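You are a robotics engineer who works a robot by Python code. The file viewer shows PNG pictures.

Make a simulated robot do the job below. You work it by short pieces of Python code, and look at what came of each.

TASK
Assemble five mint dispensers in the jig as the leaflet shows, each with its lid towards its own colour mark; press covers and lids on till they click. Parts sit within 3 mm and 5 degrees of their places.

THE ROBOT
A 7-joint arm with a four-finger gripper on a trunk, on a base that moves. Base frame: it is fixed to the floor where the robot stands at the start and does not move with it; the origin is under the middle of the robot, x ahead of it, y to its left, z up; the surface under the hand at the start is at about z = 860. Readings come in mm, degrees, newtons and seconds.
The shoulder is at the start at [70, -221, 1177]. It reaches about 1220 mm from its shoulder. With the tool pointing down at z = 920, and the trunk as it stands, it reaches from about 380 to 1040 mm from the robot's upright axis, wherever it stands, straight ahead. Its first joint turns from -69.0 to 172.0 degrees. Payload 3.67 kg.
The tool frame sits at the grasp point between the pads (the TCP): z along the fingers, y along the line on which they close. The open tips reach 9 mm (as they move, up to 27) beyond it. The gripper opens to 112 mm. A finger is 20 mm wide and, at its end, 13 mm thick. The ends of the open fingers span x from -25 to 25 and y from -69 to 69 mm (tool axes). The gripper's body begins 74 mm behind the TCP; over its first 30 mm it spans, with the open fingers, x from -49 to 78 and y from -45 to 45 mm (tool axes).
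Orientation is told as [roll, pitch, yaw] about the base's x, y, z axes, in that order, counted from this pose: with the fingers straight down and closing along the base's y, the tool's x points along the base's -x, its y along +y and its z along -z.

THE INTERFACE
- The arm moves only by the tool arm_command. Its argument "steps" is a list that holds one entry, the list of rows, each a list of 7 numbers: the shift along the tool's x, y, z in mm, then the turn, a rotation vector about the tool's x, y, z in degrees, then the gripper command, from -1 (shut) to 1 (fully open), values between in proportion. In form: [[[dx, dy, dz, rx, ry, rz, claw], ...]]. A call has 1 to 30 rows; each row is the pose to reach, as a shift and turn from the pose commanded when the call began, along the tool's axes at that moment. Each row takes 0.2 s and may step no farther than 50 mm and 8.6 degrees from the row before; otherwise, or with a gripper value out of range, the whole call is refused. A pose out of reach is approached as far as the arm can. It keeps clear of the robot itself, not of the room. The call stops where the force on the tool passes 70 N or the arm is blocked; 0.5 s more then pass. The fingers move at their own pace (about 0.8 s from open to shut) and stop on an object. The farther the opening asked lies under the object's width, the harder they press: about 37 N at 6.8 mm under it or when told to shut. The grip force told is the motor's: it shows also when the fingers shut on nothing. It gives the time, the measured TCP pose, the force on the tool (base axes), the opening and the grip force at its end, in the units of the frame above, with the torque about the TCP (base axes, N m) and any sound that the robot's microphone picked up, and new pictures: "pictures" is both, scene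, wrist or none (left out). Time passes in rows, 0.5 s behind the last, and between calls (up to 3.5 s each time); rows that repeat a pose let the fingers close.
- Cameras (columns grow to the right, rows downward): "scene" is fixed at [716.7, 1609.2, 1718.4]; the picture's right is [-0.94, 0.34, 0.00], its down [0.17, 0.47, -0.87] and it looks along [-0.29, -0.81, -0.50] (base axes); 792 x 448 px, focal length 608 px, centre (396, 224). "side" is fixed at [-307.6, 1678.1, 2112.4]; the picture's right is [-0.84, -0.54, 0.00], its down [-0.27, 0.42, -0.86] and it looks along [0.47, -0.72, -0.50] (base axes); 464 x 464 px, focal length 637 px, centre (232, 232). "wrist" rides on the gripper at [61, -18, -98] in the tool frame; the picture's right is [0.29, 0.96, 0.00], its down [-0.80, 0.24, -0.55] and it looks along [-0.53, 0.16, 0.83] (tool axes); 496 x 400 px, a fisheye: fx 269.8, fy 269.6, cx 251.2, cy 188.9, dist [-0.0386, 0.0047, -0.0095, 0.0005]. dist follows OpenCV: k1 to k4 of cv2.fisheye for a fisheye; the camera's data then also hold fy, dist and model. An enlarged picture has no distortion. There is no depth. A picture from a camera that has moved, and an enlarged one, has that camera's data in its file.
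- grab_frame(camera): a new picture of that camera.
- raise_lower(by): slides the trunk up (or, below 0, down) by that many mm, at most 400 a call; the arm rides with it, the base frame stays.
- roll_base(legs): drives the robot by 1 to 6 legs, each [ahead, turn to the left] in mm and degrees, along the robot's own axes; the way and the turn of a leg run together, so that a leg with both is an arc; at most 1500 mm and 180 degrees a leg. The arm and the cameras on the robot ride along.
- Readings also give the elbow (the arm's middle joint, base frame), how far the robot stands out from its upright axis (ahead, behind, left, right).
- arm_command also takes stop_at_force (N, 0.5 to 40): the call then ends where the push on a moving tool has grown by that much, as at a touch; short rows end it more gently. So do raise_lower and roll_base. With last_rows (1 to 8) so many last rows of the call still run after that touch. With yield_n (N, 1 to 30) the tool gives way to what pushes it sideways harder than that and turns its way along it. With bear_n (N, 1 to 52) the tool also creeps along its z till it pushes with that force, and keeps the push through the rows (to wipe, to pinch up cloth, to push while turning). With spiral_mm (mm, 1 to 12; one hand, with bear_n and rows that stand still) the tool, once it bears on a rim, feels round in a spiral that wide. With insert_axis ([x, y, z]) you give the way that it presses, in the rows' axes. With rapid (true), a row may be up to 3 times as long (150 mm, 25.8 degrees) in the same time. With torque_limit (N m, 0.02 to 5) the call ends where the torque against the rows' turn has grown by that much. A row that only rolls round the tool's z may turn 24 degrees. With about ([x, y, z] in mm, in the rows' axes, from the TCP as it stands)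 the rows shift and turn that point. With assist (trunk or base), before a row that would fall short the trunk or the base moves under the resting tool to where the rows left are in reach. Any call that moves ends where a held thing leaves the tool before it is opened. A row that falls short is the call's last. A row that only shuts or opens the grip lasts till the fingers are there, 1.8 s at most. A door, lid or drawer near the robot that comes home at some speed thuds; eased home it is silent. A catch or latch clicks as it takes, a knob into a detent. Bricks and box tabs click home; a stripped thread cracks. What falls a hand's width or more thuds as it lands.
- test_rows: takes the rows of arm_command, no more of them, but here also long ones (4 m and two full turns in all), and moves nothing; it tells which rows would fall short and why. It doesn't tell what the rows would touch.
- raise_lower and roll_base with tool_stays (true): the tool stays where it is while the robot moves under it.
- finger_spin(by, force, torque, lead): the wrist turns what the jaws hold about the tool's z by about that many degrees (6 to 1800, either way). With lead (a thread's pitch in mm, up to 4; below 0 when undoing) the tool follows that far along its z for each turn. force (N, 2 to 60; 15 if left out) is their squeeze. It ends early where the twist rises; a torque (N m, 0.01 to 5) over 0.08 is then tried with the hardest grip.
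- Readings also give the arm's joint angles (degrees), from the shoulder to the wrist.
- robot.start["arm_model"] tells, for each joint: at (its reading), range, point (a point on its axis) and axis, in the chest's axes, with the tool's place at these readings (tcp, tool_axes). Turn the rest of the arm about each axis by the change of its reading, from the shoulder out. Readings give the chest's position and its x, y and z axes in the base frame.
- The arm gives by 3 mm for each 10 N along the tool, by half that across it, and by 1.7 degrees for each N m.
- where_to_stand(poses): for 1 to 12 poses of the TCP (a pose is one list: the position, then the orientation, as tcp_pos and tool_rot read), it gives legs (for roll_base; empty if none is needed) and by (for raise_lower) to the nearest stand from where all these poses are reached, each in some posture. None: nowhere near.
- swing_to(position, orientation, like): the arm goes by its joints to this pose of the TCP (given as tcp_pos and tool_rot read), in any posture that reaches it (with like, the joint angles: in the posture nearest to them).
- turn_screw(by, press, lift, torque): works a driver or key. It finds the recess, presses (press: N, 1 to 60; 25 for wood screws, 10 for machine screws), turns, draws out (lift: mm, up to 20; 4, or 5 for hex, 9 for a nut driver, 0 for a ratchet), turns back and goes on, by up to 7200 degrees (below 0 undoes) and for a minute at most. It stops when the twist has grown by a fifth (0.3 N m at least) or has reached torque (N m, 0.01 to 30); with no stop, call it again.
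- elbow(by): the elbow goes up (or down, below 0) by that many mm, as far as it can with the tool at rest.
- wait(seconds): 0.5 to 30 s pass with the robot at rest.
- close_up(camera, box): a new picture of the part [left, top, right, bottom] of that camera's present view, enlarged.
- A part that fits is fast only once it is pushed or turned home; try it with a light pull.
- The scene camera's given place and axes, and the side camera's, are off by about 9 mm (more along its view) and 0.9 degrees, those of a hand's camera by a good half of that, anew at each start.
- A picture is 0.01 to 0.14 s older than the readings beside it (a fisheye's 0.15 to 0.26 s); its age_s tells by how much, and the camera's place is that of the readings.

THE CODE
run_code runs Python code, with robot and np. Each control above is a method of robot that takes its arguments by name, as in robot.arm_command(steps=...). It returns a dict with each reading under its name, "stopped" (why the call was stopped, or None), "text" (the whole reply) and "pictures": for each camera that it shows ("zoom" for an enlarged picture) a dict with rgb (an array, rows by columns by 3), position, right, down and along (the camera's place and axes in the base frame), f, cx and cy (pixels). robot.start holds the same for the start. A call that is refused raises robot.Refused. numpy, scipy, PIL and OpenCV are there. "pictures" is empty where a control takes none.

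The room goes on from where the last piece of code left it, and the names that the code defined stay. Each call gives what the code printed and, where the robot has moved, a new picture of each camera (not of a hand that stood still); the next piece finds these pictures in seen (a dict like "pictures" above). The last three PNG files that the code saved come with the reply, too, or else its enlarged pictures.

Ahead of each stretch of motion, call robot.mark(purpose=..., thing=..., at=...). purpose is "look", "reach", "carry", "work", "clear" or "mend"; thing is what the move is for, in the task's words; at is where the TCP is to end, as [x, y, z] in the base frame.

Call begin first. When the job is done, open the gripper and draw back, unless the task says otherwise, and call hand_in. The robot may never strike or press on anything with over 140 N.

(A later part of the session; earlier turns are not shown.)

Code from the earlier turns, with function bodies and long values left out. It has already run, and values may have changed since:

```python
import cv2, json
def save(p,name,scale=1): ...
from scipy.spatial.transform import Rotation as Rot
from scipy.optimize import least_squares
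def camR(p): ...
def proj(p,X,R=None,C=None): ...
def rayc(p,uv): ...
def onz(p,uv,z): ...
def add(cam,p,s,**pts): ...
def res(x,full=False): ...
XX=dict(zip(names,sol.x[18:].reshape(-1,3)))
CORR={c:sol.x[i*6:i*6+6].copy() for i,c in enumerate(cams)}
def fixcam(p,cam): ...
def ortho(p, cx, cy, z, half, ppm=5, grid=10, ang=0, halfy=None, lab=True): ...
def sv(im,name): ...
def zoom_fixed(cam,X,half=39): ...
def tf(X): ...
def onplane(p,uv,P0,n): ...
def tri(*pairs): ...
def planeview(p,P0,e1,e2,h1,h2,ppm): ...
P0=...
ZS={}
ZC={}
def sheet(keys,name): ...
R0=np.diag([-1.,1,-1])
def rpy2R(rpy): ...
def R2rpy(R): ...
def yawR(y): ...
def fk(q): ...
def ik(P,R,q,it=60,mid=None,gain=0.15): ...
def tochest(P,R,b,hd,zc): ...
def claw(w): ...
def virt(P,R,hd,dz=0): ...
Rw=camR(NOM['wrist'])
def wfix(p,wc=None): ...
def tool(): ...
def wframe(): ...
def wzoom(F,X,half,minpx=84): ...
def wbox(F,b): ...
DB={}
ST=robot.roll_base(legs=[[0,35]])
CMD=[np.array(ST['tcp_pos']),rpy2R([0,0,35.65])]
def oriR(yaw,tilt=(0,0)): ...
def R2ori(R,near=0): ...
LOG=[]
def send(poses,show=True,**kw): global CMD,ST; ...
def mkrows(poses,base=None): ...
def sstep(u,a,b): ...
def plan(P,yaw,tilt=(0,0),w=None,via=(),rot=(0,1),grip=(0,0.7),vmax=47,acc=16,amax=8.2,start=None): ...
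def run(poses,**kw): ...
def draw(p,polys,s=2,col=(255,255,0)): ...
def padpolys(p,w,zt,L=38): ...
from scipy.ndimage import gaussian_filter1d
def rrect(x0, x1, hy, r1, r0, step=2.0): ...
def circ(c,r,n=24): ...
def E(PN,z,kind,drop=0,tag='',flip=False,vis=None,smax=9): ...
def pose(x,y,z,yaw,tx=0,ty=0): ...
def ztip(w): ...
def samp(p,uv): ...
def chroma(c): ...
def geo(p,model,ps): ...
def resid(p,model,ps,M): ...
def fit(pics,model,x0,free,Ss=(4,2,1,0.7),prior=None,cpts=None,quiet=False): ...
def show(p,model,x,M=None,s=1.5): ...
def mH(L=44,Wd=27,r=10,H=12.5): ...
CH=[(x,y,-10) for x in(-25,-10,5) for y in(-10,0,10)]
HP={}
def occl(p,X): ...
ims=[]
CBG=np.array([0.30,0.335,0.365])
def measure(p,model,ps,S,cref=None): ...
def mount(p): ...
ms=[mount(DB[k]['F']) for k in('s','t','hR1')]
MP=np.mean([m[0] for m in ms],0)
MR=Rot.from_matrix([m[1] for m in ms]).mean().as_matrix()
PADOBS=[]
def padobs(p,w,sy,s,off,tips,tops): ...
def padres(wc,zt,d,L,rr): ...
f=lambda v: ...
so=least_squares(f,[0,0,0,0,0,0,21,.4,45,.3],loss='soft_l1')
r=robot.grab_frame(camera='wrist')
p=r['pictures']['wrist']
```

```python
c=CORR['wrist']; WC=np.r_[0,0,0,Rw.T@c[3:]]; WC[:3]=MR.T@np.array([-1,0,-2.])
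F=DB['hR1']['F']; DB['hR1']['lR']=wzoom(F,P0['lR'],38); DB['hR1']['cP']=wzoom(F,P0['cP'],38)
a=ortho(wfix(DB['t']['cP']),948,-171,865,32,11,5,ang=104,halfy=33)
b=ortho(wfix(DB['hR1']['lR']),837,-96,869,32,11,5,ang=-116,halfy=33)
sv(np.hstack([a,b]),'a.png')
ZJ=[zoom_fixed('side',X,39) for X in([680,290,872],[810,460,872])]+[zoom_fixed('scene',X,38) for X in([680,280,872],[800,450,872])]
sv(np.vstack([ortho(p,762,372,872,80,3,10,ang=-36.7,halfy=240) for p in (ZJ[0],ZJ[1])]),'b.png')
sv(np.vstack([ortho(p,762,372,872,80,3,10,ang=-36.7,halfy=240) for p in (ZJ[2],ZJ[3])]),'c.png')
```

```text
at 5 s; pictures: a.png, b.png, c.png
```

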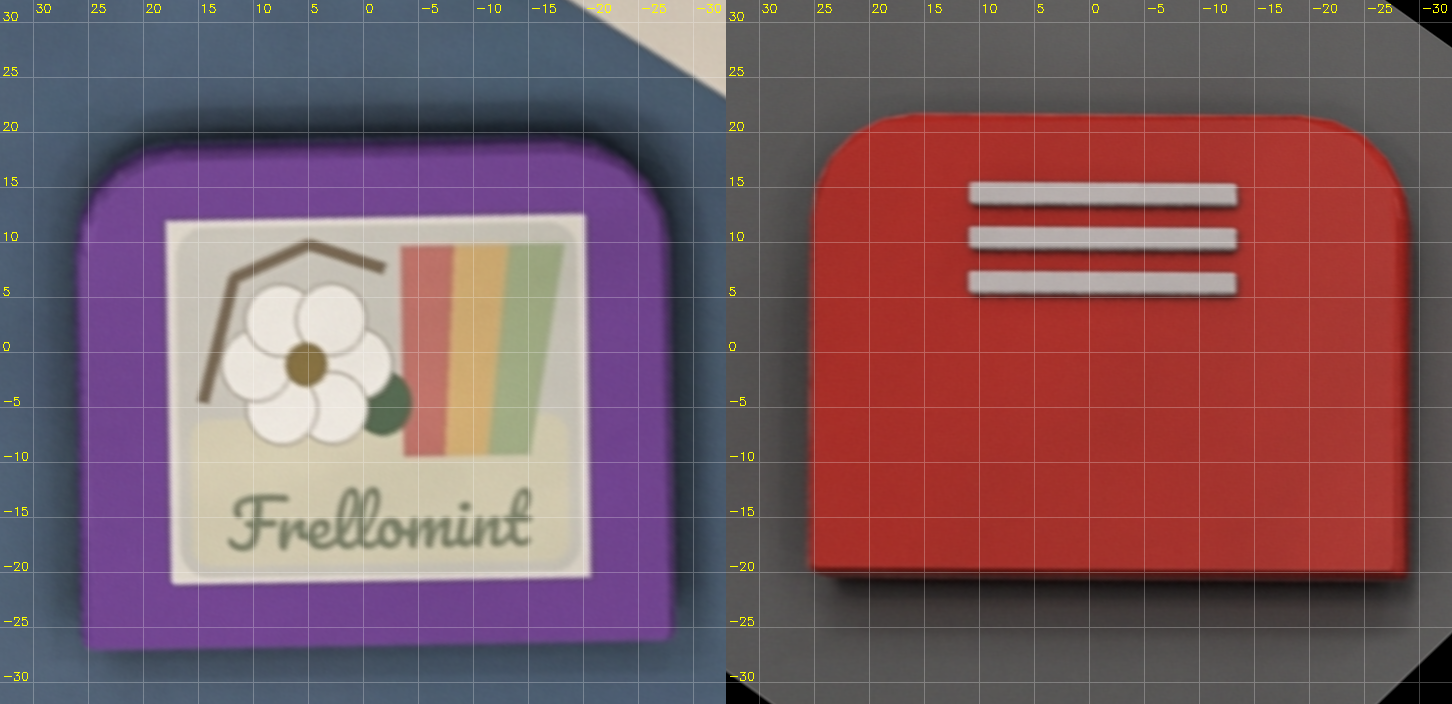

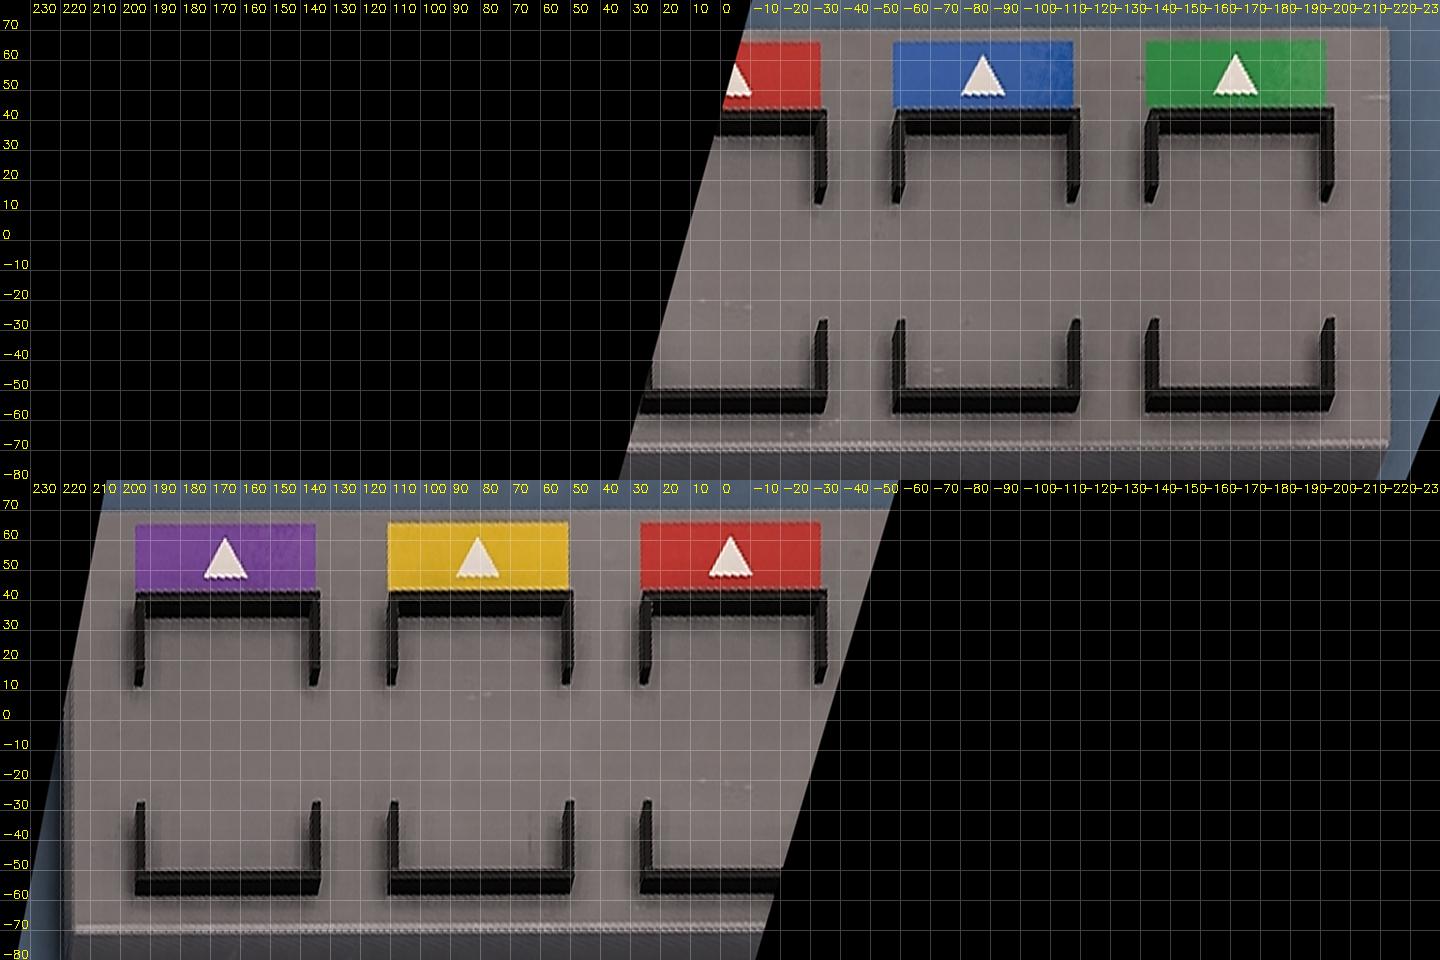

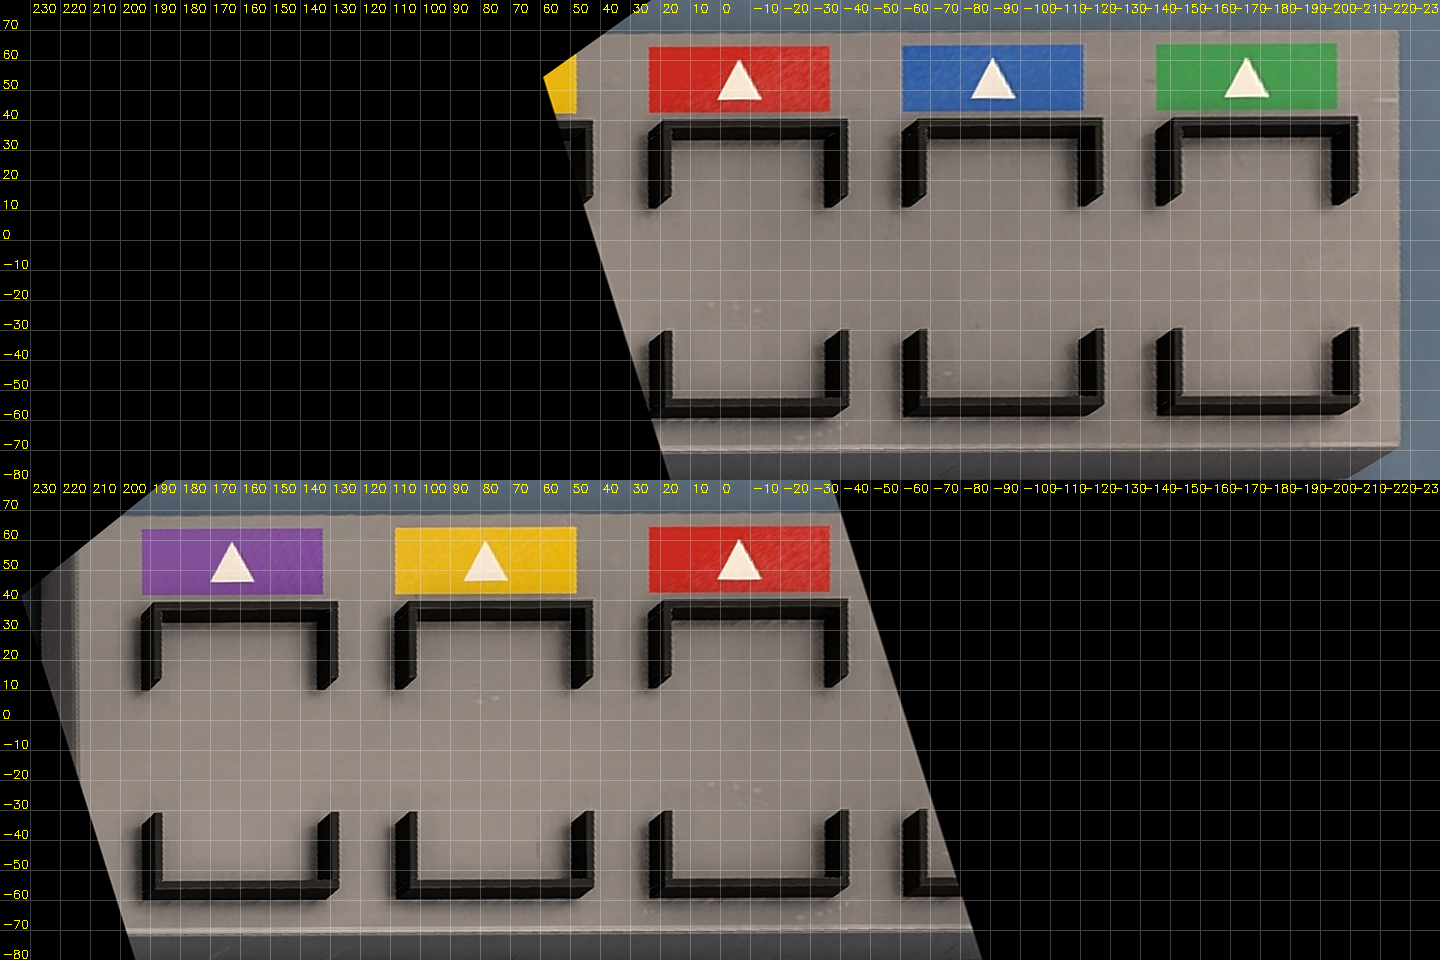

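```python
PV={}; PRI={}
def par(n,v,s=None):
    PV[n]=float(v)
    if s: PRI[n]=(float(v),s)
for n,v,s in [('hL',44,.3),('hW',27,.2),('hH',12.5,1),('hr',10,1),('cL',22.75,.5),('pW',26.75,.5),('pT',2.4,.7),('pr',10,1),('lbx',-.3,.5),('lbL',16.5,.3),('lbW',19,.3),
              ('lL',20.75,.5),('stx',9.75,.5),('stz',.6,.4),('na',45,.7),('nb',28,.5),('nh',4,.7),('mkx',63.5,1),('pitch',84,.15),('mkW',30,.2),('mkL',11,.2),
              ('zt',860,3),('tray',4,1.5),('jigH',14,3),('cH',6,1.5),('lH',6,1.5),('wH',7,1.5)]: par(n,v,s)
def rectE(cx,cy,hx,hy,nx,ny,m=1.0):
    P=[];N=[]
    for s in(1,-1):
        for y in np.linspace(-hy+m,hy-m,ny): P.append((cx+s*hx,cy+y));N.append((s,0))
        for x in (np.linspace(-hx+m,hx-m,nx) if nx>1 else [0]): P.append((cx+x,cy+s*hy));N.append((0,s))
    return np.array(P,float),np.array(N,float)
def rr2(hx,hy,r1,r0,nx,ny):
    P=[];N=[]; m=1.3
    for s,r in((1,r1),(-1,r0)):
        for y in np.linspace(-hy+r+m,hy-r-m,ny): P.append((s*hx,y));N.append((s,0))
        for x in np.linspace(-hx+r0+m,hx-r1-m,nx): P.append((x,s*hy));N.append((0,s))
        if r>0:
            for sy in(1,-1):
                for a in np.radians(np.linspace(10,80,5)): n=np.array([s*np.cos(a),sy*np.sin(a)]); P.append(np.array([s*(hx-r),sy*(hy-r)])+r*n);N.append(n)
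    return np.array(P,float),np.array(N,float)
def cat(L): return np.vstack([a for a,b in L]),np.vstack([b for a,b in L])
def M_h(v): return [E(rr2(v['hL'],v['hW'],v['hr'],v['hr'],24,14),0,'col',drop=v['hH'])]
def M_c(v): return [E(rr2(v['cL'],v['pW'],v['pr'],0,12,14),0,'col',drop=v['pT'],smax=3),E(rectE(v['lbx'],0,v['lbL'],v['lbW'],12,14),0.05,'col',flip=True,smax=3)]
def M_l(v): return [E(rr2(v['lL'],v['pW'],v['pr'],0,12,14),0,'col',drop=v['pT']),E(cat([rectE(v['stx']+d,0,1,12,1,7) for d in(-4,0,4)]),v['stz'],'col',flip=True,smax=1.0)]
def railE(v,y0):
    a,b=v['na'],v['nb']; P=[];N=[]
    for s in(1,-1):
        for y in np.linspace(-b+5,b-5,8): P+=[(s*a,y0+y),(s*(a+3),y0+y)]; N+=[(-s,0),(s,0)]
        for sy in(1,-1):
            for x in np.linspace(27,a-5,4): P+=[(s*x,y0+sy*b),(s*x,y0+sy*(b+3))]; N+=[(0,-sy),(0,sy)]
    return np.array(P,float),np.array(N,float)
NJ={'P':2,'Y':1,'R':0,'B':-1,'G':-2}
def ch(*c): return chroma(np.array(c,float))
CREF={'R':ch(180,45,40),'G':ch(55,140,70),'B':ch(45,90,165),'Y':ch(210,165,35),'P':ch(115,65,145)}
def M_j(v,cols='PYRBG',rails='PYRBG'):
    out=[]
    for c in cols:
        e=E(rectE(v['mkx'],NJ[c]*v['pitch'],v['mkL'],v['mkW'],5,12,2),0.1,'col'); e['cref']=CREF[c]; out.append(e)
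    for c in rails:
        e=E(railE(v,NJ[c]*v['pitch']),v['nh'],'dark',drop=v['nh'],smax=2.5); e['thr']=0.3; out.append(e)
    return out
def M_w(v):
    e=E(circ((0,0),3.5,20),0,'dark',smax=2.5); e['thr']=0.15; return [e]
MOD={'h':(M_h,['hL','hW','hH','hr']),'c':(M_c,['cL','pW','pT','pr','lbx','lbL','lbW']),'l':(M_l,['lL','pW','pT','pr','stx','stz']),'j':(M_j,['na','nb','nh','mkx','pitch','mkW','mkL']),'w':(M_w,[])}
OBJ={}
def addobj(k,x,y,yaw,zs,tilt=None):
    par(k+'.x',x,15);par(k+'.y',y,15);par(k+'.a',yaw,15); ns=[k+'.x',k+'.y',k+'.a']
    if tilt is not None: par(k+'.z',zs,6);par(k+'.tx',tilt[0],10);par(k+'.ty',tilt[1],10); zs=[k+'.z']; ns+=[k+'.tx',k+'.ty']
    OBJ[k]=(ns+zs,zs,tilt is not None)
def ox(k,v=None):
    v=v or PV; ns,zs,t=OBJ[k]; return np.array([v[k+'.x'],v[k+'.y'],sum(v[z] for z in zs),v[k+'.a'],v[k+'.tx'] if t else 0,v[k+'.ty'] if t else 0])
for k,x in {'hR':(857,17,190.5),'hB':(800,-606,160),'hP':(940,-608,-17),'hY':(914,-435,-157),'hG':(1039,-379,59)}.items(): addobj(k,*x,['zt','hH'])
addobj('cR',467,-501,-128,['zt','cH']); addobj('cY',588.5,74,156,['zt','cH']); addobj('cP',950,-175,105,['zt','cH'])
addobj('lR',836,-96.5,-116,['zt','tray','lH']); addobj('lG',779,-171,-10,['zt','tray','lH']); addobj('lY',769.5,-321,-99,['zt','tray','lH']); addobj('lP',888,-361,157,['zt','lH'])
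for k,zs in (('w1',[]),('w2',[]),('w4',[]),('w3',['tray']),('wt',['tray'])): addobj(k,*XX['w_tray' if k=='wt' else k][:2],0,['zt','wH']+zs)
addobj('j',754,374.5,-36.5,['zt','jigH'])
for c in('side','scene'):
    for i in range(6): par(f'{c}{i}',0,5 if i<3 else .4)
for i in range(6): par(f'wc{i}',WC[i]); PRI[f'wc{i}']=(0,3 if i<3 else .35)
def camp(raw,ck,v):
    if ck in('side','scene'):
        q=dict(raw); c=np.array([v[f'{ck}{i}'] for i in range(6)]); q['right'],q['down'],q['along']=(Rot.from_rotvec(c[3:],degrees=True).as_matrix()@camR(raw)).T; q['position']=raw['position']+c[:3]; return q
    n=np.array([v[f'{ck}.n{i}'] for i in range(6)]); wc=np.array([v[f'wc{i}'] for i in range(6)])
    Rc=Rot.from_rotvec(n[3:],degrees=True).as_matrix()@camR(raw); Cc=raw['position']+n[:3]; q=dict(raw)
    Rt=Rc@MR.T; q['tool']=(Cc-Rt@MP0,Rt); q['position']=Cc+Rc@wc[:3]
    q['right'],q['down'],q['along']=(Rc@Rot.from_rotvec(wc[3:],degrees=True).as_matrix()).T; return q
MP0=np.array([61.,-18,-98])
def camnames(ck):
    if ck in('side','scene'): return [f'{ck}{i}' for i in range(6)]
    if f'{ck}.n0' not in PV:
        for i in range(6): par(f'{ck}.n{i}',0,.7 if i<3 else .07)
    return [f'{ck}.n{i}' for i in range(6)]+[f'wc{i}' for i in range(6)]
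OB=[]
def addob(raw,ck,k,mk=None):
    raw['_f']=raw['rgb'].astype('f4'); fn,dn=MOD[k[0]]
    OB.append(dict(raw=raw,ck=ck,k=k,fn=mk or fn,names=camnames(ck)+OBJ[k][0]+dn))
def cref_for(p,k,ps):
    if k[0] in 'jw': return None
    pts={'h':[(x,y,0) for x in(-20,0,20) for y in(-25.5,25.5)]+[(x,y,0) for x in(-42.5,42.5) for y in(-10,0,10)],'c':[(x,y,0) for x in(-10,0,10) for y in(-23,23)]+[(x,y,0) for x in(-19.7,19.5) for y in(-10,0,10)],'l':[(x,y,0) for x in(-14,-7,0) for y in(-15,0,15)]}[k[0]]
    Xw=np.array(pts,float)@ps[1].T+ps[0]; Xw=Xw[~occl(p,Xw)]
    if len(Xw)<3: return CREF[k[1]]
    c=chroma(samp(p,proj(p,Xw)[None]))[0]; d=np.linalg.norm(c-CREF[k[1]],axis=1); return np.median(c[d<0.12],0) if (d<0.12).sum()>2 else CREF[k[1]]
def obres(o,v): return resid(camp(o['raw'],o['ck'],v),o['fn'](v),pose(*ox(o['k'],v)),o['M'])
EXTRA=[]
def bundle(obs,Ss,free=None,iters=3,verbose=True):
    names=sorted(set(n for o in obs for n in o['names'])|set(n for e in EXTRA for n in e[0]))
    if free is not None: names=[n for n in names if free(n)]
    ix={n:i for i,n in enumerate(names)}
    for S in Ss:
        for o in obs:
            p=camp(o['raw'],o['ck'],PV); ps=pose(*ox(o['k'])); o['M']=measure(p,o['fn'](PV),ps,S,cref_for(p,o['k'],ps))
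        for it in range(iters):
            A=np.zeros((len(names),)*2); b=np.zeros(len(names))
            def acc(fn,ns,wf):
                ns=[n for n in dict.fromkeys(ns) if n in ix]
                r=fn(PV)
                if len(r)==0 or not ns: return
                J=[]
                for n in ns:
                    old=PV[n]; PV[n]=old+.01; J.append((fn(PV)-r)/.01); PV[n]=old
                J=np.array(J).T; w=wf(r); i=[ix[n] for n in ns]
                A[np.ix_(i,i)]+=J.T@(J*w[:,None]); b[i]+=J.T@(w*r)
            for o in obs:
                if len(o['M'])==0: continue
                k=np.median(o['M'][:,7]); sg=np.hypot(.35,.06*k); cs=max(sg*1.5,S*k*.45)
                acc(lambda v:obres(o,v),o['names'],lambda r:1/(1+(r/cs)**2)/sg**2/max(1,len(r)/16))
            for ns,fn in EXTRA: acc(fn,ns,lambda r:1/np.sqrt(1+r**2))
            for n in names:
                if n in PRI: A[ix[n],ix[n]]+=1/PRI[n][1]**2; b[ix[n]]+=(PV[n]-PRI[n][0])/PRI[n][1]**2
            d=np.linalg.solve(A+1e-6*np.eye(len(names)),-b)
            for n in names: PV[n]+=d[ix[n]]
    sd=dict(zip(names,np.sqrt(np.diag(np.linalg.inv(A+1e-6*np.eye(len(names)))))))
    if verbose: print([(o['ck'],o['k'],len(o['M']),round(float(np.median(np.abs(obres(o,PV)))),2) if len(o['M']) else None) for o in obs])
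    return sd
for st in('s','t','hR1'):
    for k,p in DB[st].items():
        if k in OBJ and not(st=='t' and k=='hG'): addob(p,st,k)
addob(DB['t']['nG'],'t','j',lambda v:M_j(v,'G','G'))
for k in('cR','cY','lR','lG','lY','lP'): addob(ZS[k],'side',k); addob(ZC[k],'scene',k)
for i,p in enumerate(ZJ): addob(p,'side' if i<2 else 'scene','j')
for k in('hB','hP','hY','hG','w1','w2','w3','w4','wt'):
    addob(zoom_fixed('side',ox(k)[:3],22),'side',k)
    if k!='hG': addob(zoom_fixed('scene',ox(k)[:3],20),'scene',k)
for n,v,s in(('zt72',22,3),('padd',.4,.3),('padr',.3,.2),('padL',46,2),('padt',0,1.5)): par(n,v,s)
def padres2(v):
    wc=np.array([v[f'wc{i}'] for i in range(6)]); out=[]; Rc=MR@Rot.from_rotvec(wc[3:],degrees=True).as_matrix(); Cc=MP0+MR@wc[:3]
    for p,w,sy,x,top,uv in PADOBS:
        if top: continue
        xx=x-v['padr']*(1 if x in(25,-5) else -1); zt=9 if w>110 else v['zt%d'%round(w)]
        out+=list(proj(p,np.array([xx,sy*(w/2+v['padd']),zt-v['padr']]),Rc,Cc)-uv)
    return np.array(out)/2.5
EXTRA.append(([f'wc{i}' for i in range(6)]+['zt72','padd','padr'],padres2))
import time; t0=time.time()
sd=bundle(OB,(4,3),free=lambda n:n[-2:] in('.x','.y','.a') or n in('jigH','cH','lH'),iters=2,verbose=False)
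sd=bundle(OB,(2,1,.7),iters=2); print(time.time()-t0)
print({n:(round(PV[n],2),round(sd[n],2)) for n in sd if '.' not in n})
for st in('s','t','hR1'): print(st,np.array([PV[f'{st}.n{i}'] for i in range(6)]))
for k in OBJ: print(k,ox(k))
print(np.round(padres2(PV)*2.5,1))
```

```text
[('s', 'hG', 96, 0.24), ('s', 'hP', 94, 0.12), ('s', 'hB', 96, 0.13), ('s', 'hY', 96, 0.17), ('s', 'w1', 20, 0.28), ('s', 'w3', 20, 0.21), ('s', 'wt', 20, 0.28), ('s', 'lP', 110, 0.31), ('s', 'lY', 38, 0.42), ('t', 'hR', 96, 0.69), ('t', 'cP', 114, 0.23), ('t', 'lR', 101, 0.88), ('t', 'cY', 114, 0.36), ('t', 'w4', 20, 0.34), ('hR1', 'hR', 96, 0.34), ('hR1', 'lR', 110, 0.19), ('hR1', 'cP', 108, 0.51), ('t', 'j', 97, 0.51), ('side', 'cR', 114, 0.53), ('scene', 'cR', 113, 0.51), ('side', 'cY', 114, 0.28), ('scene', 'cY', 114, 0.31), ('side', 'lR', 110, 0.2), ('scene', 'lR', 99, 0.28), ('side', 'lG', 110, 0.29), ('scene', 'lG', 110, 0.25), ('side', 'lY', 48, 0.6), ('scene', 'lY', 48, 0.73), ('side', 'lP', 103, 0.18), ('scene', 'lP', 110, 0.25), ('side', 'j', 248, 0.09), ('side', 'j', 277, 0.1), ('scene', 'j', 297, 0.14), ('scene', 'j', 302, 0.11), ('side', 'hB', 96, 0.22), ('scene', 'hB', 96, 0.59), ('side', 'hP', 96, 0.15), ('scene', 'hP', 45, 0.27), ('side', 'hY', 96, 0.25), ('scene', 'hY', 7, 0.28), ('side', 'hG', 63, 0.17), ('side', 'w1', 20, 0.28), ('scene', 'w1', 20, 0.19), ('side', 'w2', 20, 0.12), ('scene', 'w2', 20, 0.1), ('side', 'w3', 20, 0.12), ('scene', 'w3', 20, 0.14), ('side', 'w4', 20, 0.13), ('scene', 'w4', 20, 0.21), ('side', 'wt', 20, 0.08), ('scene', 'wt', 20, 0.17)]
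5.965210199356079
{'cH': (np.float64(4.83), np.float64(0.07)), 'cL': (np.float64(22.46), np.float64(0.04)), 'hH': (np.float64(10.86), np.float64(0.05)), 'hL': (np.float64(43.79), np.float64(0.05)), 'hW': (np.float64(26.97), np.float64(0.03)), 'hr': (np.float64(9.84), np.float64(0.09)), 'jigH': (np.float64(15.04), np.float64(0.1)), 'lH': (np.float64(4.62), np.float64(0.06)), 'lL': (np.float64(20.52), np.float64(0.03)), 'lbL': (np.float64(16.55), np.float64(0.03)), 'lbW': (np.float64(19.07), np.float64(0.04)), 'lbx': (np.float64(-0.02), np.float64(0.04)), 'mkL': (np.float64(11.0), np.float64(0.06)), 'mkW': (np.float64(29.99), np.float64(0.07)), 'mkx': (np.float64(64.84), np.float64(0.1)), 'na': (np.float64(44.63), np.float64(0.06)), 'nb': (np.float64(27.63), np.float64(0.05)), 'nh': (np.float64(4.31), np.float64(0.06)), 'pT': (np.float64(3.04), np.float64(0.04)), 'pW': (np.float64(26.6), np.float64(0.03)), 'padd': (np.float64(0.39), np.float64(0.19)), 'padr': (np.float64(0.18), np.float64(0.1)), 'pitch': (np.float64(84.03), np.float64(0.08)), 'pr': (np.float64(9.39), np.float64(0.12)), 'scene0': (np.float64(3.51), np.float64(1.87)), 'scene1': (np.float64(-2.15), np.float64(1.64)), 'scene2': (np.float64(-1.58), np.float64(0.84)), 'scene3': (np.float64(-0.01), np.float64(0.01)), 'scene4': (np.float64(-0.08), np.float64(0.01)), 'scene5': (np.float64(-0.07), np.float64(0.06)), 'side0': (np.float64(5.54), np.float64(2.19)), 'side1': (np.float64(-0.23), np.float64(2.03)), 'side2': (np.float64(2.94), np.float64(1.14)), 'side3': (np.float64(0.04), np.float64(0.01)), 'side4': (np.float64(0.09), np.float64(0.01)), 'side5': (np.float64(-0.06), np.float64(0.06)), 'stx': (np.float64(9.1), np.float64(0.03)), 'stz': (np.float64(0.78), np.float64(0.04)), 'tray': (np.float64(3.88), np.float64(0.03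)), 'wH': (np.float64(4.86), np.float64(0.06)), 'wc0': (np.float64(-1.31), np.float64(0.16)), 'wc1': (np.float64(1.07), np.float64(0.21)), 'wc2': (np.float64(0.36), np.float64(0.5)), 'wc3': (np.float64(0.25), np.float64(0.05)), 'wc4': (np.float64(0.06), np.float64(0.05)), 'wc5': (np.float64(-0.06), np.float64(0.06)), 'zt': (np.float64(859.9), np.float64(0.67)), 'zt72': (np.float64(22.81), np.float64(0.39))}
s [-0.09 -0.67  0.77  0.04 -0.    0.  ]
t [-0.53  1.55 -0.21 -0.08  0.    0.09]
hR1 [ 0.4  -0.75 -0.59  0.02 -0.04 -0.06]
hR [858.63  15.69 870.76 190.64   0.     0.  ]
hB [ 801.6  -608.08  870.76  160.07    0.      0.  ]
hP [ 940.85 -609.7   870.76  -17.03    0.      0.  ]
hY [ 914.58 -438.07  870.76 -157.09    0.      0.  ]
hG [1038.37 -382.92  870.76   59.4     0.      0.  ]
cR [ 467.42 -507.23  864.73 -126.11    0.      0.  ]
cY [590.75  71.98 864.73 156.16   0.     0.  ]
cP [ 951.48 -174.23  864.73  105.06    0.      0.  ]
lR [ 836.37  -97.4   868.4  -116.45    0.      0.  ]
lG [ 781.01 -167.58  868.4   -10.59    0.      0.  ]
lY [ 769.85 -324.42  868.4   -99.49    0.      0.  ]
lP [ 889.96 -362.94  864.52  156.82    0.      0.  ]
w1 [ 615.83 -549.39  864.77    2.89    0.      0.  ]
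w2 [ 487.4  -578.89  864.77    8.18    0.      0.  ]
w4 [565.84  24.98 864.77 -10.42   0.     0.  ]
w3 [ 601.98 -183.57  868.65  -12.35    0.      0.  ]
wt [ 826.91 -321.61  868.65    9.98    0.      0.  ]
j [751.58 377.42 874.94 -36.53   0.     0.  ]
[ 1.  -0.6 -0.2 -2.6 -0.2 -0.3 -0.3  0.1  3.7 -1.1  0.2  0.5  3.  -1.1  0.4  0.7  1.2 -0.4  0.1 -0.7  0.2  1.8 -1.2 -2.5 -1.6  1.  -0.5  1.4 -1.4  1.6 -0.2
 -0.3]
at 5 s; pictures: 120_zoom.png, 121_zoom.png, 122_zoom.png
```

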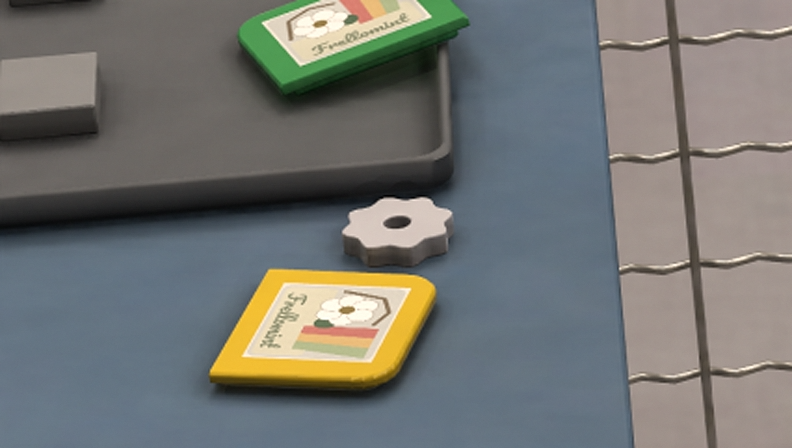

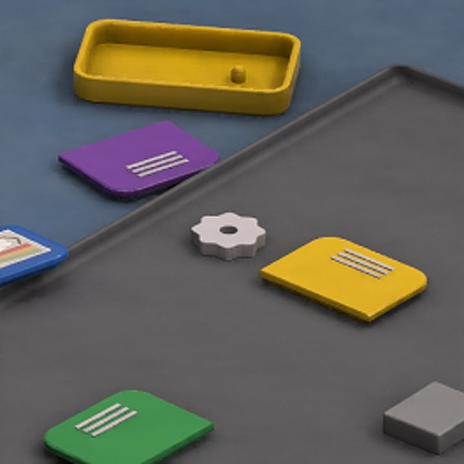

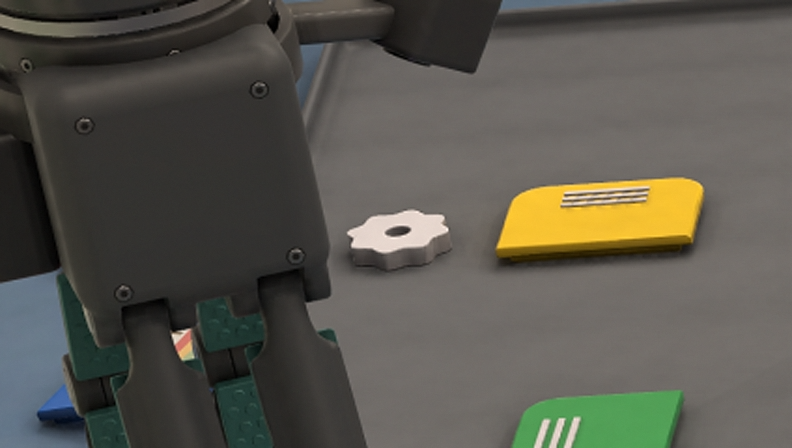

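```python
def ztip(w): return 27-(56.5-np.sqrt(56.5**2-(w/2-14.7)**2))
def getWC(): return np.array([PV[f'wc{i}'] for i in range(6)])
WC=getWC()
def test(st): return camp(DB[st]['F'],st,PV)['tool']
def corr(st,P,R):
    # commanded pose that brings the tool from where the picture shows it to (P,R)
    T,Rt=test(st); return CMD[0]+(np.array(P)-T), R@Rt.T@CMD[1]
def goto(P,R,yawnear,**kw):
    y,t=R2ori(R,yawnear); return plan(P,y,t,**kw)
def shut(poses,w): return poses+[(poses[-1][0],poses[-1][1],w,poses[-1][3])]
def hold(poses,n=1): return poses+[poses[-1]]*n
T,Rt=test('hR1'); print(T,R2rpy(Rt),CMD[0]-T)
x=ox('hR'); P,R=corr('hR1',[x[0],x[1],x[2]-5.5+ztip(54)],yawR(x[3]-180)); print(P,R2rpy(R))
robot.mark(purpose='reach',thing='red housing',at=list(map(float,P)))
run(shut(hold(goto(P,R,10,w=68,via=[[P[0],P[1],P[2]+28]],vmax=20,acc=9)),49))
F=wframe(); DB['hR2']={'F':F,'hR':wzoom(F,x[:3],56)}
a=zoom_fixed('side',x[:3]+[0,0,10],20); b=zoom_fixed('scene',x[:3]+[0,0,10],19)
sv(np.hstack([DB['hR2']['hR']['rgb'],np.pad(a['rgb'],((16,16),(0,0),(0,0))),np.pad(b['rgb'][:,120:670],((24,24),(0,0),(0,0)))]),'a.png')
```

```text
[856.45  16.47 943.36] [ 0.19  0.2  11.58] [ 1.05 -0.47  1.64]
[859.69  15.22 892.55] [-0.19 -0.2  10.57]
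t 6.7 n 7 tcp [856.8, 16.0, 893.1] [-0.2, -0.1, 10.6] cmd-meas [ 2.89 -0.78 -0.55] F [-0.1, 0.6, -0.7] T [0.01, 0.0, -0.01] w 54.1 21.8 q [132   8 -23 101  20 -33 -14] | mean force: [-0.05, 0.0, 0.01] joints allow a turn about the tool's z of: [220.0, -220.0]
at 7 s; pictures: scene, wrist, side, a.png
```

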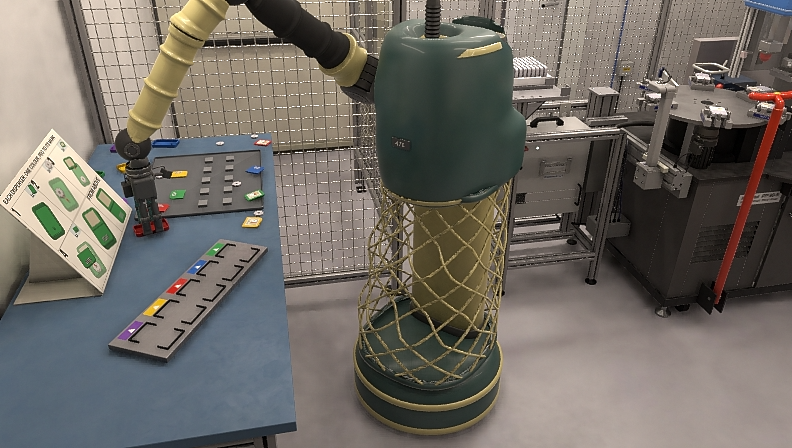

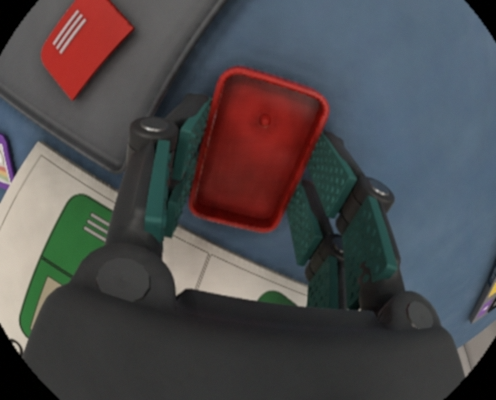

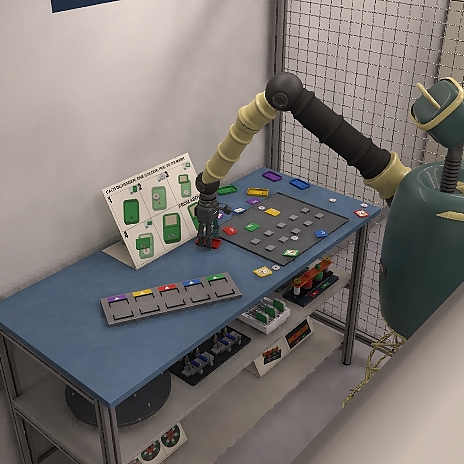

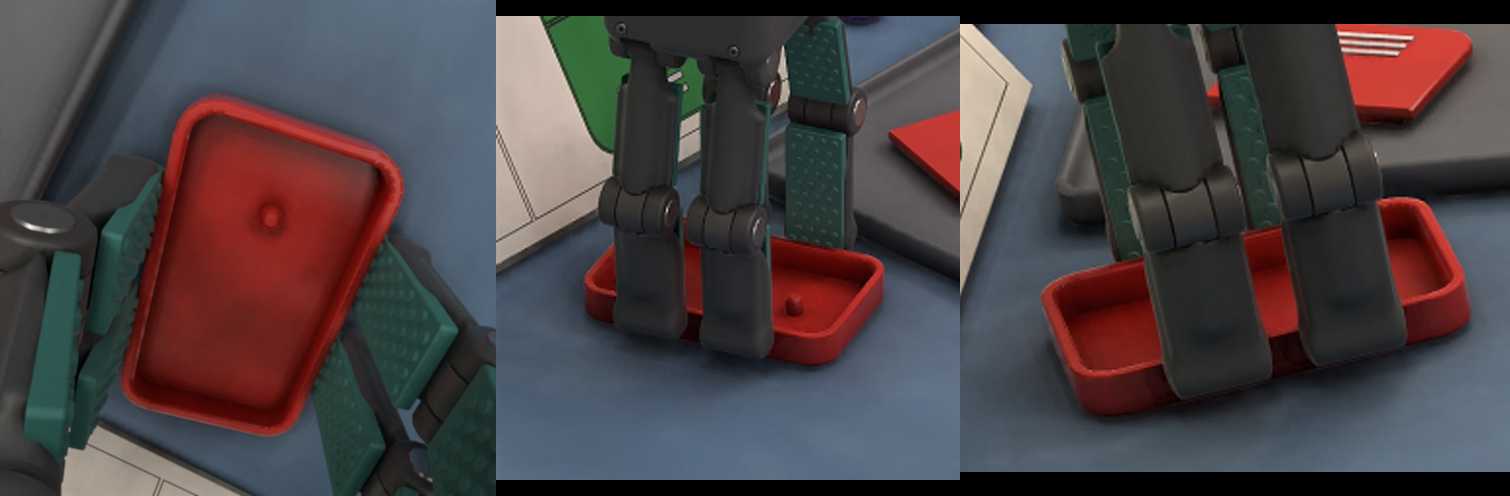

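```python
def handcam(raw):
    q=dict(raw); wc=getWC(); q['position']=R0@(MP0+MR@wc[:3]); q['right'],q['down'],q['along']=(R0@MR@Rot.from_rotvec(wc[3:],degrees=True).as_matrix()).T
    q['tool']=(np.zeros(3),R0); q.pop('hide',None); return q
def fit1(p,k,x0,sig,Ss=(2.5,1.5,1,.6),model=None,quiet=False):
    # pose of one part in one or more pictures, with priors sig (0 = fixed)
    pics=p if isinstance(p,list) else [p]
    model=model or MOD[k[0]][0](PV); x=np.array(x0,float); xp=x.copy(); sig=np.array(sig,float); fr=sig>0
    for S in Ss:
        ps=pose(*x); Ms=[measure(q,model,ps,S,cref_for(q,k,ps)) for q in pics]
        for it in range(4):
            A=np.diag(1/sig[fr]**2); b=((x-xp)[fr])/sig[fr]**2
            for q,M in zip(pics,Ms):
                if len(M)==0: continue
                r=resid(q,model,pose(*x),M); J=np.array([(resid(q,model,pose(*(x+.01*np.eye(6)[i])),M)-r)/.01 for i in np.where(fr)[0]]).T
                kk=np.median(M[:,7]); sg=np.hypot(.35,.06*kk); cs=max(sg*1.5,S*kk*.45); w=1/(1+(r/cs)**2)/sg**2/max(1,len(r)/16)
                A=A+J.T@(J*w[:,None]); b=b+J.T@(w*r)
            x[fr]-=np.linalg.solve(A,b)
    sd=np.zeros(6); sd[fr]=np.sqrt(np.diag(np.linalg.inv(A)))
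    if not quiet: print('  ',k,x,'sd',sd,'n',[len(M) for M in Ms],'med',[round(float(np.median(np.abs(resid(q,model,pose(*x),M)))),2) for q,M in zip(pics,Ms) if len(M)])
    return x,Ms[0]
p=handcam(DB['hR2']['hR']); xh,M=fit1(p,'hR',[0,0,-20,180,0,0],[3,1,3,1,1,1]); im1=show(p,M_h(PV),xh,M)
F=DB['hR2']['F']; DB['hR2']['lR']=wzoom(F,ox('lR')[:3],38); addob(DB['hR2']['lR'],'hR2','lR')
bundle(OB[-1:],(3,1.5,.7),free=lambda n:n.startswith('hR2.n')); T,Rt=test('hR2'); print(T,R2rpy(Rt),CMD[0]-T,[PV[f'hR2.n{i}'] for i in range(3)])
def nest(c):
    x=ox('j'); t,R=pose(*x); return t+R@[0,NJ[c]*PV['pitch'],0],x[3]
def carry(P,yaw,lift=45,tilt=(0,0),w=None,zc=985,drop=25,via=None,rot=(0.1,0.9),grip=(0.15,0.7),start=None):
    p0=CMD[0] if start is None else np.array(start[0]); P=np.array(P,float)
    sh=np.array([184,-141.]); a0=p0[:2]-sh; a1=P[:2]-sh; r0,r1=np.linalg.norm(a0),np.linalg.norm(a1); t0,t1=np.arctan2(*a0[::-1]),np.arctan2(*a1[::-1])
    d=np.linalg.norm(P[:2]-p0[:2]); zc=max(zc,p0[2]+lift*.6,P[2]+8)
    vs=[[p0[0],p0[1],p0[2]+lift]] if lift else []
    if via is None:
        m=(p0[:2]+P[:2])/2; rm=np.linalg.norm(m-sh)
        if rm<470 and d>150: m=sh+(m-sh)/rm*(470+(470-rm))
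        via=[[*m,zc]] if d>100 else []
    vs+=list(via)+([[P[0],P[1],P[2]+drop]] if drop else [])
    for vm,ac in((47,16),(49.5,25)):
        ps=plan(P,yaw,tilt,w,via=vs,rot=rot,grip=grip,vmax=vm,acc=ac,amax=8.2 if vm==47 else 8.5,start=start)
        if len(ps)<=30: break
    return ps
Pn,an=nest('R'); print(Pn,an)
tgt=Pn+[0,0,11+20.2+22]
ps=carry(tgt,an+180); print(len(ps),robot.test_rows(steps=[mkrows(ps)])['text'])
robot.mark(purpose='carry',thing='red housing',at=list(map(float,Pn+[0,0,31])))
run(ps)
F=wframe(); DB['nR1']={'F':F,'hR':wzoom(F,tgt-[0,0,20],56),'j':wzoom(F,Pn+pose(0,0,0,an)[1]@[55,0,0],45),'jw':wbox(F,[130,0,420,290])}
sv(np.hstack([im1,cv2.resize(DB['nR1']['jw']['rgb'],None,fx=1.5,fy=1.5)]),'a.png')
```

```text
hR [  0.55  -0.07 -21.35 179.92   0.18   0.12] sd [0.05 0.08 0.17 0.11 0.32 0.23] n [56] med [0.09]
[('hR2', 'lR', 110, 0.16)]
[858.35  15.44 893.14] [-0.16 -0.2  10.58] [ 1.34 -0.22 -0.6 ] [np.float64(-0.19757354083757256), np.float64(0.24758504975015175), np.float64(1.6746476335171805)]
[751.58 377.42 874.94] -36.53415605332048
21 every row is in reach
t 11.4 n 21 tcp [749.2, 378.4, 929.6] [0.1, -0.2, 143.4] cmd-meas [ 2.38 -0.98 -1.46] F [0.1, 0.0, 0.1] T [-0.01, 0.0, 0.01] w 54.1 21.7 q [129   4  15  89 -20 -44 -87] | joints allow a turn about the tool's z of: [130.0, -110.0]
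at 11 s; pictures: scene, wrist, side, a.png
```

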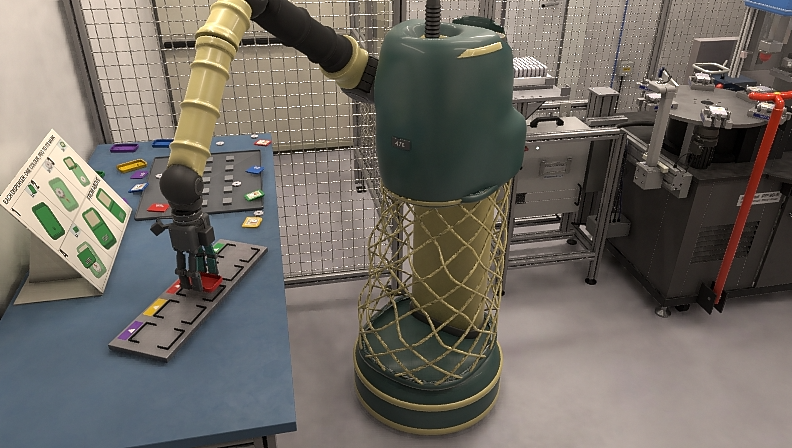

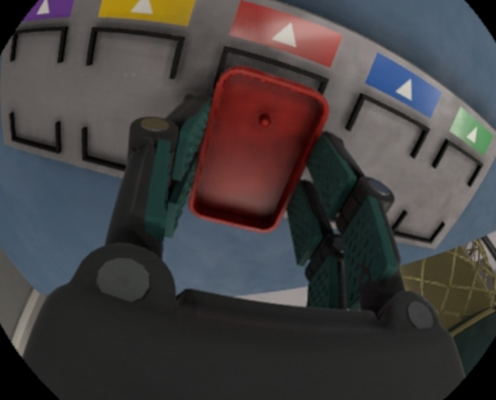

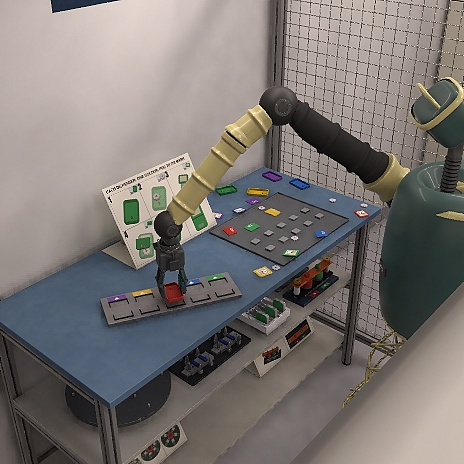

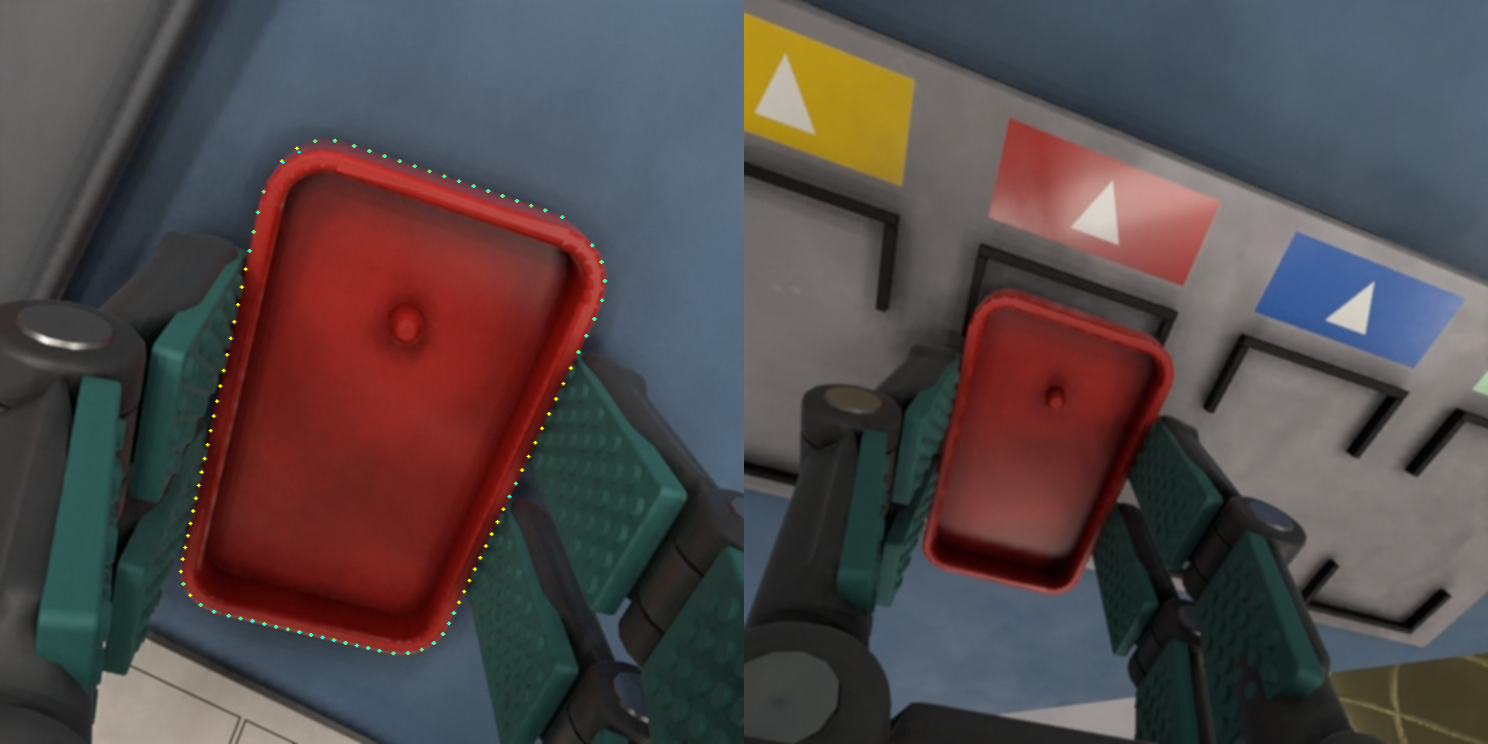

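```python
def raybox(c,Y,lo,hi):
    d=Y-c; d[np.abs(d)<1e-9]=1e-9
    t0=(np.array(lo)-c)/d; t1=(np.array(hi)-c)/d; a=np.minimum(t0,t1).max(1); b=np.maximum(t0,t1).min(1)
    return (a<b)&(a<1)&(b>0)
PLACED={}
def mkhide(held=None,placed=()):
    placed=list(placed)
    def h(p,X):
        o=np.zeros(len(X),bool)
        if held is not None:
            T,R=p['tool']; Rh=R@R0; o|=raybox(Rh.T@(p['position']-T),(X-T)@Rh,*held)
        if placed:
            t,R=pose(*ox('j'))
            for c,top in placed: o|=raybox(R.T@(p['position']-t),(X-t)@R,(-46,NJ[c]*84-29,0),(46,NJ[c]*84+29,top))
        return o
    return h
def heldbox(k,xh):
    a,b,h={'h':(46,29,14),'c':(25,28.5,8),'l':(23,28.5,8),'w':(16.5,16.5,8)}[k[0]]
    return (xh[0]-a,xh[1]-b,xh[2]-h),(xh[0]+a,xh[1]+b,xh[2]+1.5)
def noise(st): return np.array([PV[f'{st}.n{i}'] for i in range(6)])
def locj(st,c,held=None,F=None):
    F=F or wframe(); DB.setdefault(st,{})['F']=F; Pn,an=nest(c); Rj=pose(0,0,0,an)[1]
    hide=mkhide(held,PLACED.items()); obs=[]
    pics=[F,wbox(F,[130,0,420,290])]
    uv=proj(wfix(F),Pn+Rj@[60,0,0])
    if uv[1]<150: pics.append(wzoom(F,Pn+Rj@[55,0,0],42))
    for p in pics:
        p=dict(p); p['hide']=hide; addob(p,st,'j'); obs.append(OB[-1])
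    bundle(obs,(3,1.5,.7),free=lambda n:n.startswith(st+'.n'))
    T,Rt=test(st); print('  T',T,R2rpy(Rt),'cmd-T',CMD[0]-T,'read-T',ST['tcp_pos']-T,'noise',noise(st))
    return obs
xh,M=fit1(handcam(DB['nR1']['hR']),'hR',xh,[3,1,3,1,1,1])
obs=locj('nR1','R',heldbox('hR',xh),DB['nR1']['F'])
sd=bundle(OB,(1,.7),iters=2,verbose=False); WC=getWC()
print({n:(round(float(PV[n]),2),round(float(sd[n]),2)) for n in sd if '.' not in n}); print(ox('j'))
for st in('s','t','hR1','hR2','nR1'): print(st,noise(st))
xh,M=fit1(handcam(DB['nR1']['hR']),'hR',xh,[3,1,3,1,1,1])
T,Rt=test('nR1'); print(T,R2rpy(Rt))
sv(np.hstack([show(camp(o['raw'],o['ck'],PV),M_j(PV),ox('j'),o['M']) for o in obs[1:]]),'a.png')
```

```text
hR [  0.52  -0.13 -21.41 179.88   0.33  -0.06] sd [0.05 0.08 0.17 0.12 0.34 0.23] n [54] med [0.07]
[('nR1', 'j', 322, 0.23), ('nR1', 'j', 177, 0.22), ('nR1', 'j', 50, 0.52)]
  T [750.33 378.25 930.01] [  0.33  -0.29 143.41] cmd-T [ 1.25 -0.83 -1.87] read-T [-1.13  0.15 -0.41] noise [ 0.56  0.5   1.1  -0.02  0.04  0.06]
{'cH': (4.75, 0.07), 'cL': (22.47, 0.04), 'hH': (10.83, 0.05), 'hL': (43.82, 0.04), 'hW': (26.99, 0.03), 'hr': (9.85, 0.09), 'jigH': (14.99, 0.1), 'lH': (4.61, 0.06), 'lL': (20.51, 0.03), 'lbL': (16.55, 0.03), 'lbW': (19.08, 0.03), 'lbx': (-0.02, 0.04), 'mkL': (10.99, 0.03), 'mkW': (29.99, 0.05), 'mkx': (65.06, 0.07), 'na': (44.6, 0.05), 'nb': (27.64, 0.04), 'nh': (4.31, 0.06), 'pT': (3.02, 0.04), 'pW': (26.61, 0.03), 'padd': (0.45, 0.18), 'padr': (0.17, 0.1), 'pitch': (84.05, 0.07), 'pr': (9.36, 0.11), 'scene0': (2.93, 1.47), 'scene1': (-1.63, 1.27), 'scene2': (-1.65, 0.79), 'scene3': (-0.0, 0.01), 'scene4': (-0.1, 0.01), 'scene5': (-0.06, 0.05), 'side0': (4.4, 1.81), 'side1': (0.19, 1.58), 'side2': (2.56, 1.05), 'side3': (0.04, 0.01), 'side4': (0.07, 0.01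), 'side5': (-0.06, 0.05), 'stx': (9.09, 0.03), 'stz': (0.81, 0.04), 'tray': (3.96, 0.03), 'wH': (4.74, 0.06), 'wc0': (-1.37, 0.15), 'wc1': (1.08, 0.2), 'wc2': (0.21, 0.47), 'wc3': (0.26, 0.05), 'wc4': (0.08, 0.05), 'wc5': (-0.08, 0.05), 'zt': (859.34, 0.57), 'zt72': (22.88, 0.38)}
[751.38 377.35 874.33 -36.54   0.     0.  ]
s [-0.09 -1.14  0.32  0.03 -0.01 -0.02]
t [-0.63  1.52 -0.83 -0.08 -0.02  0.09]
hR1 [ 0.43 -0.86 -1.22  0.02 -0.02 -0.06]
hR2 [-0.21  0.22  1.18 -0.03  0.01 -0.01]
nR1 [ 0.3   0.38  0.56 -0.02  0.01  0.02]
   hR [  0.47  -0.17 -21.38 179.91   0.36  -0.05] sd [0.05 0.08 0.17 0.12 0.34 0.23] n [54] med [0.07]
[750.13 378.16 929.44] [  0.31  -0.26 143.37]
at 11 s; pictures: a.png
```

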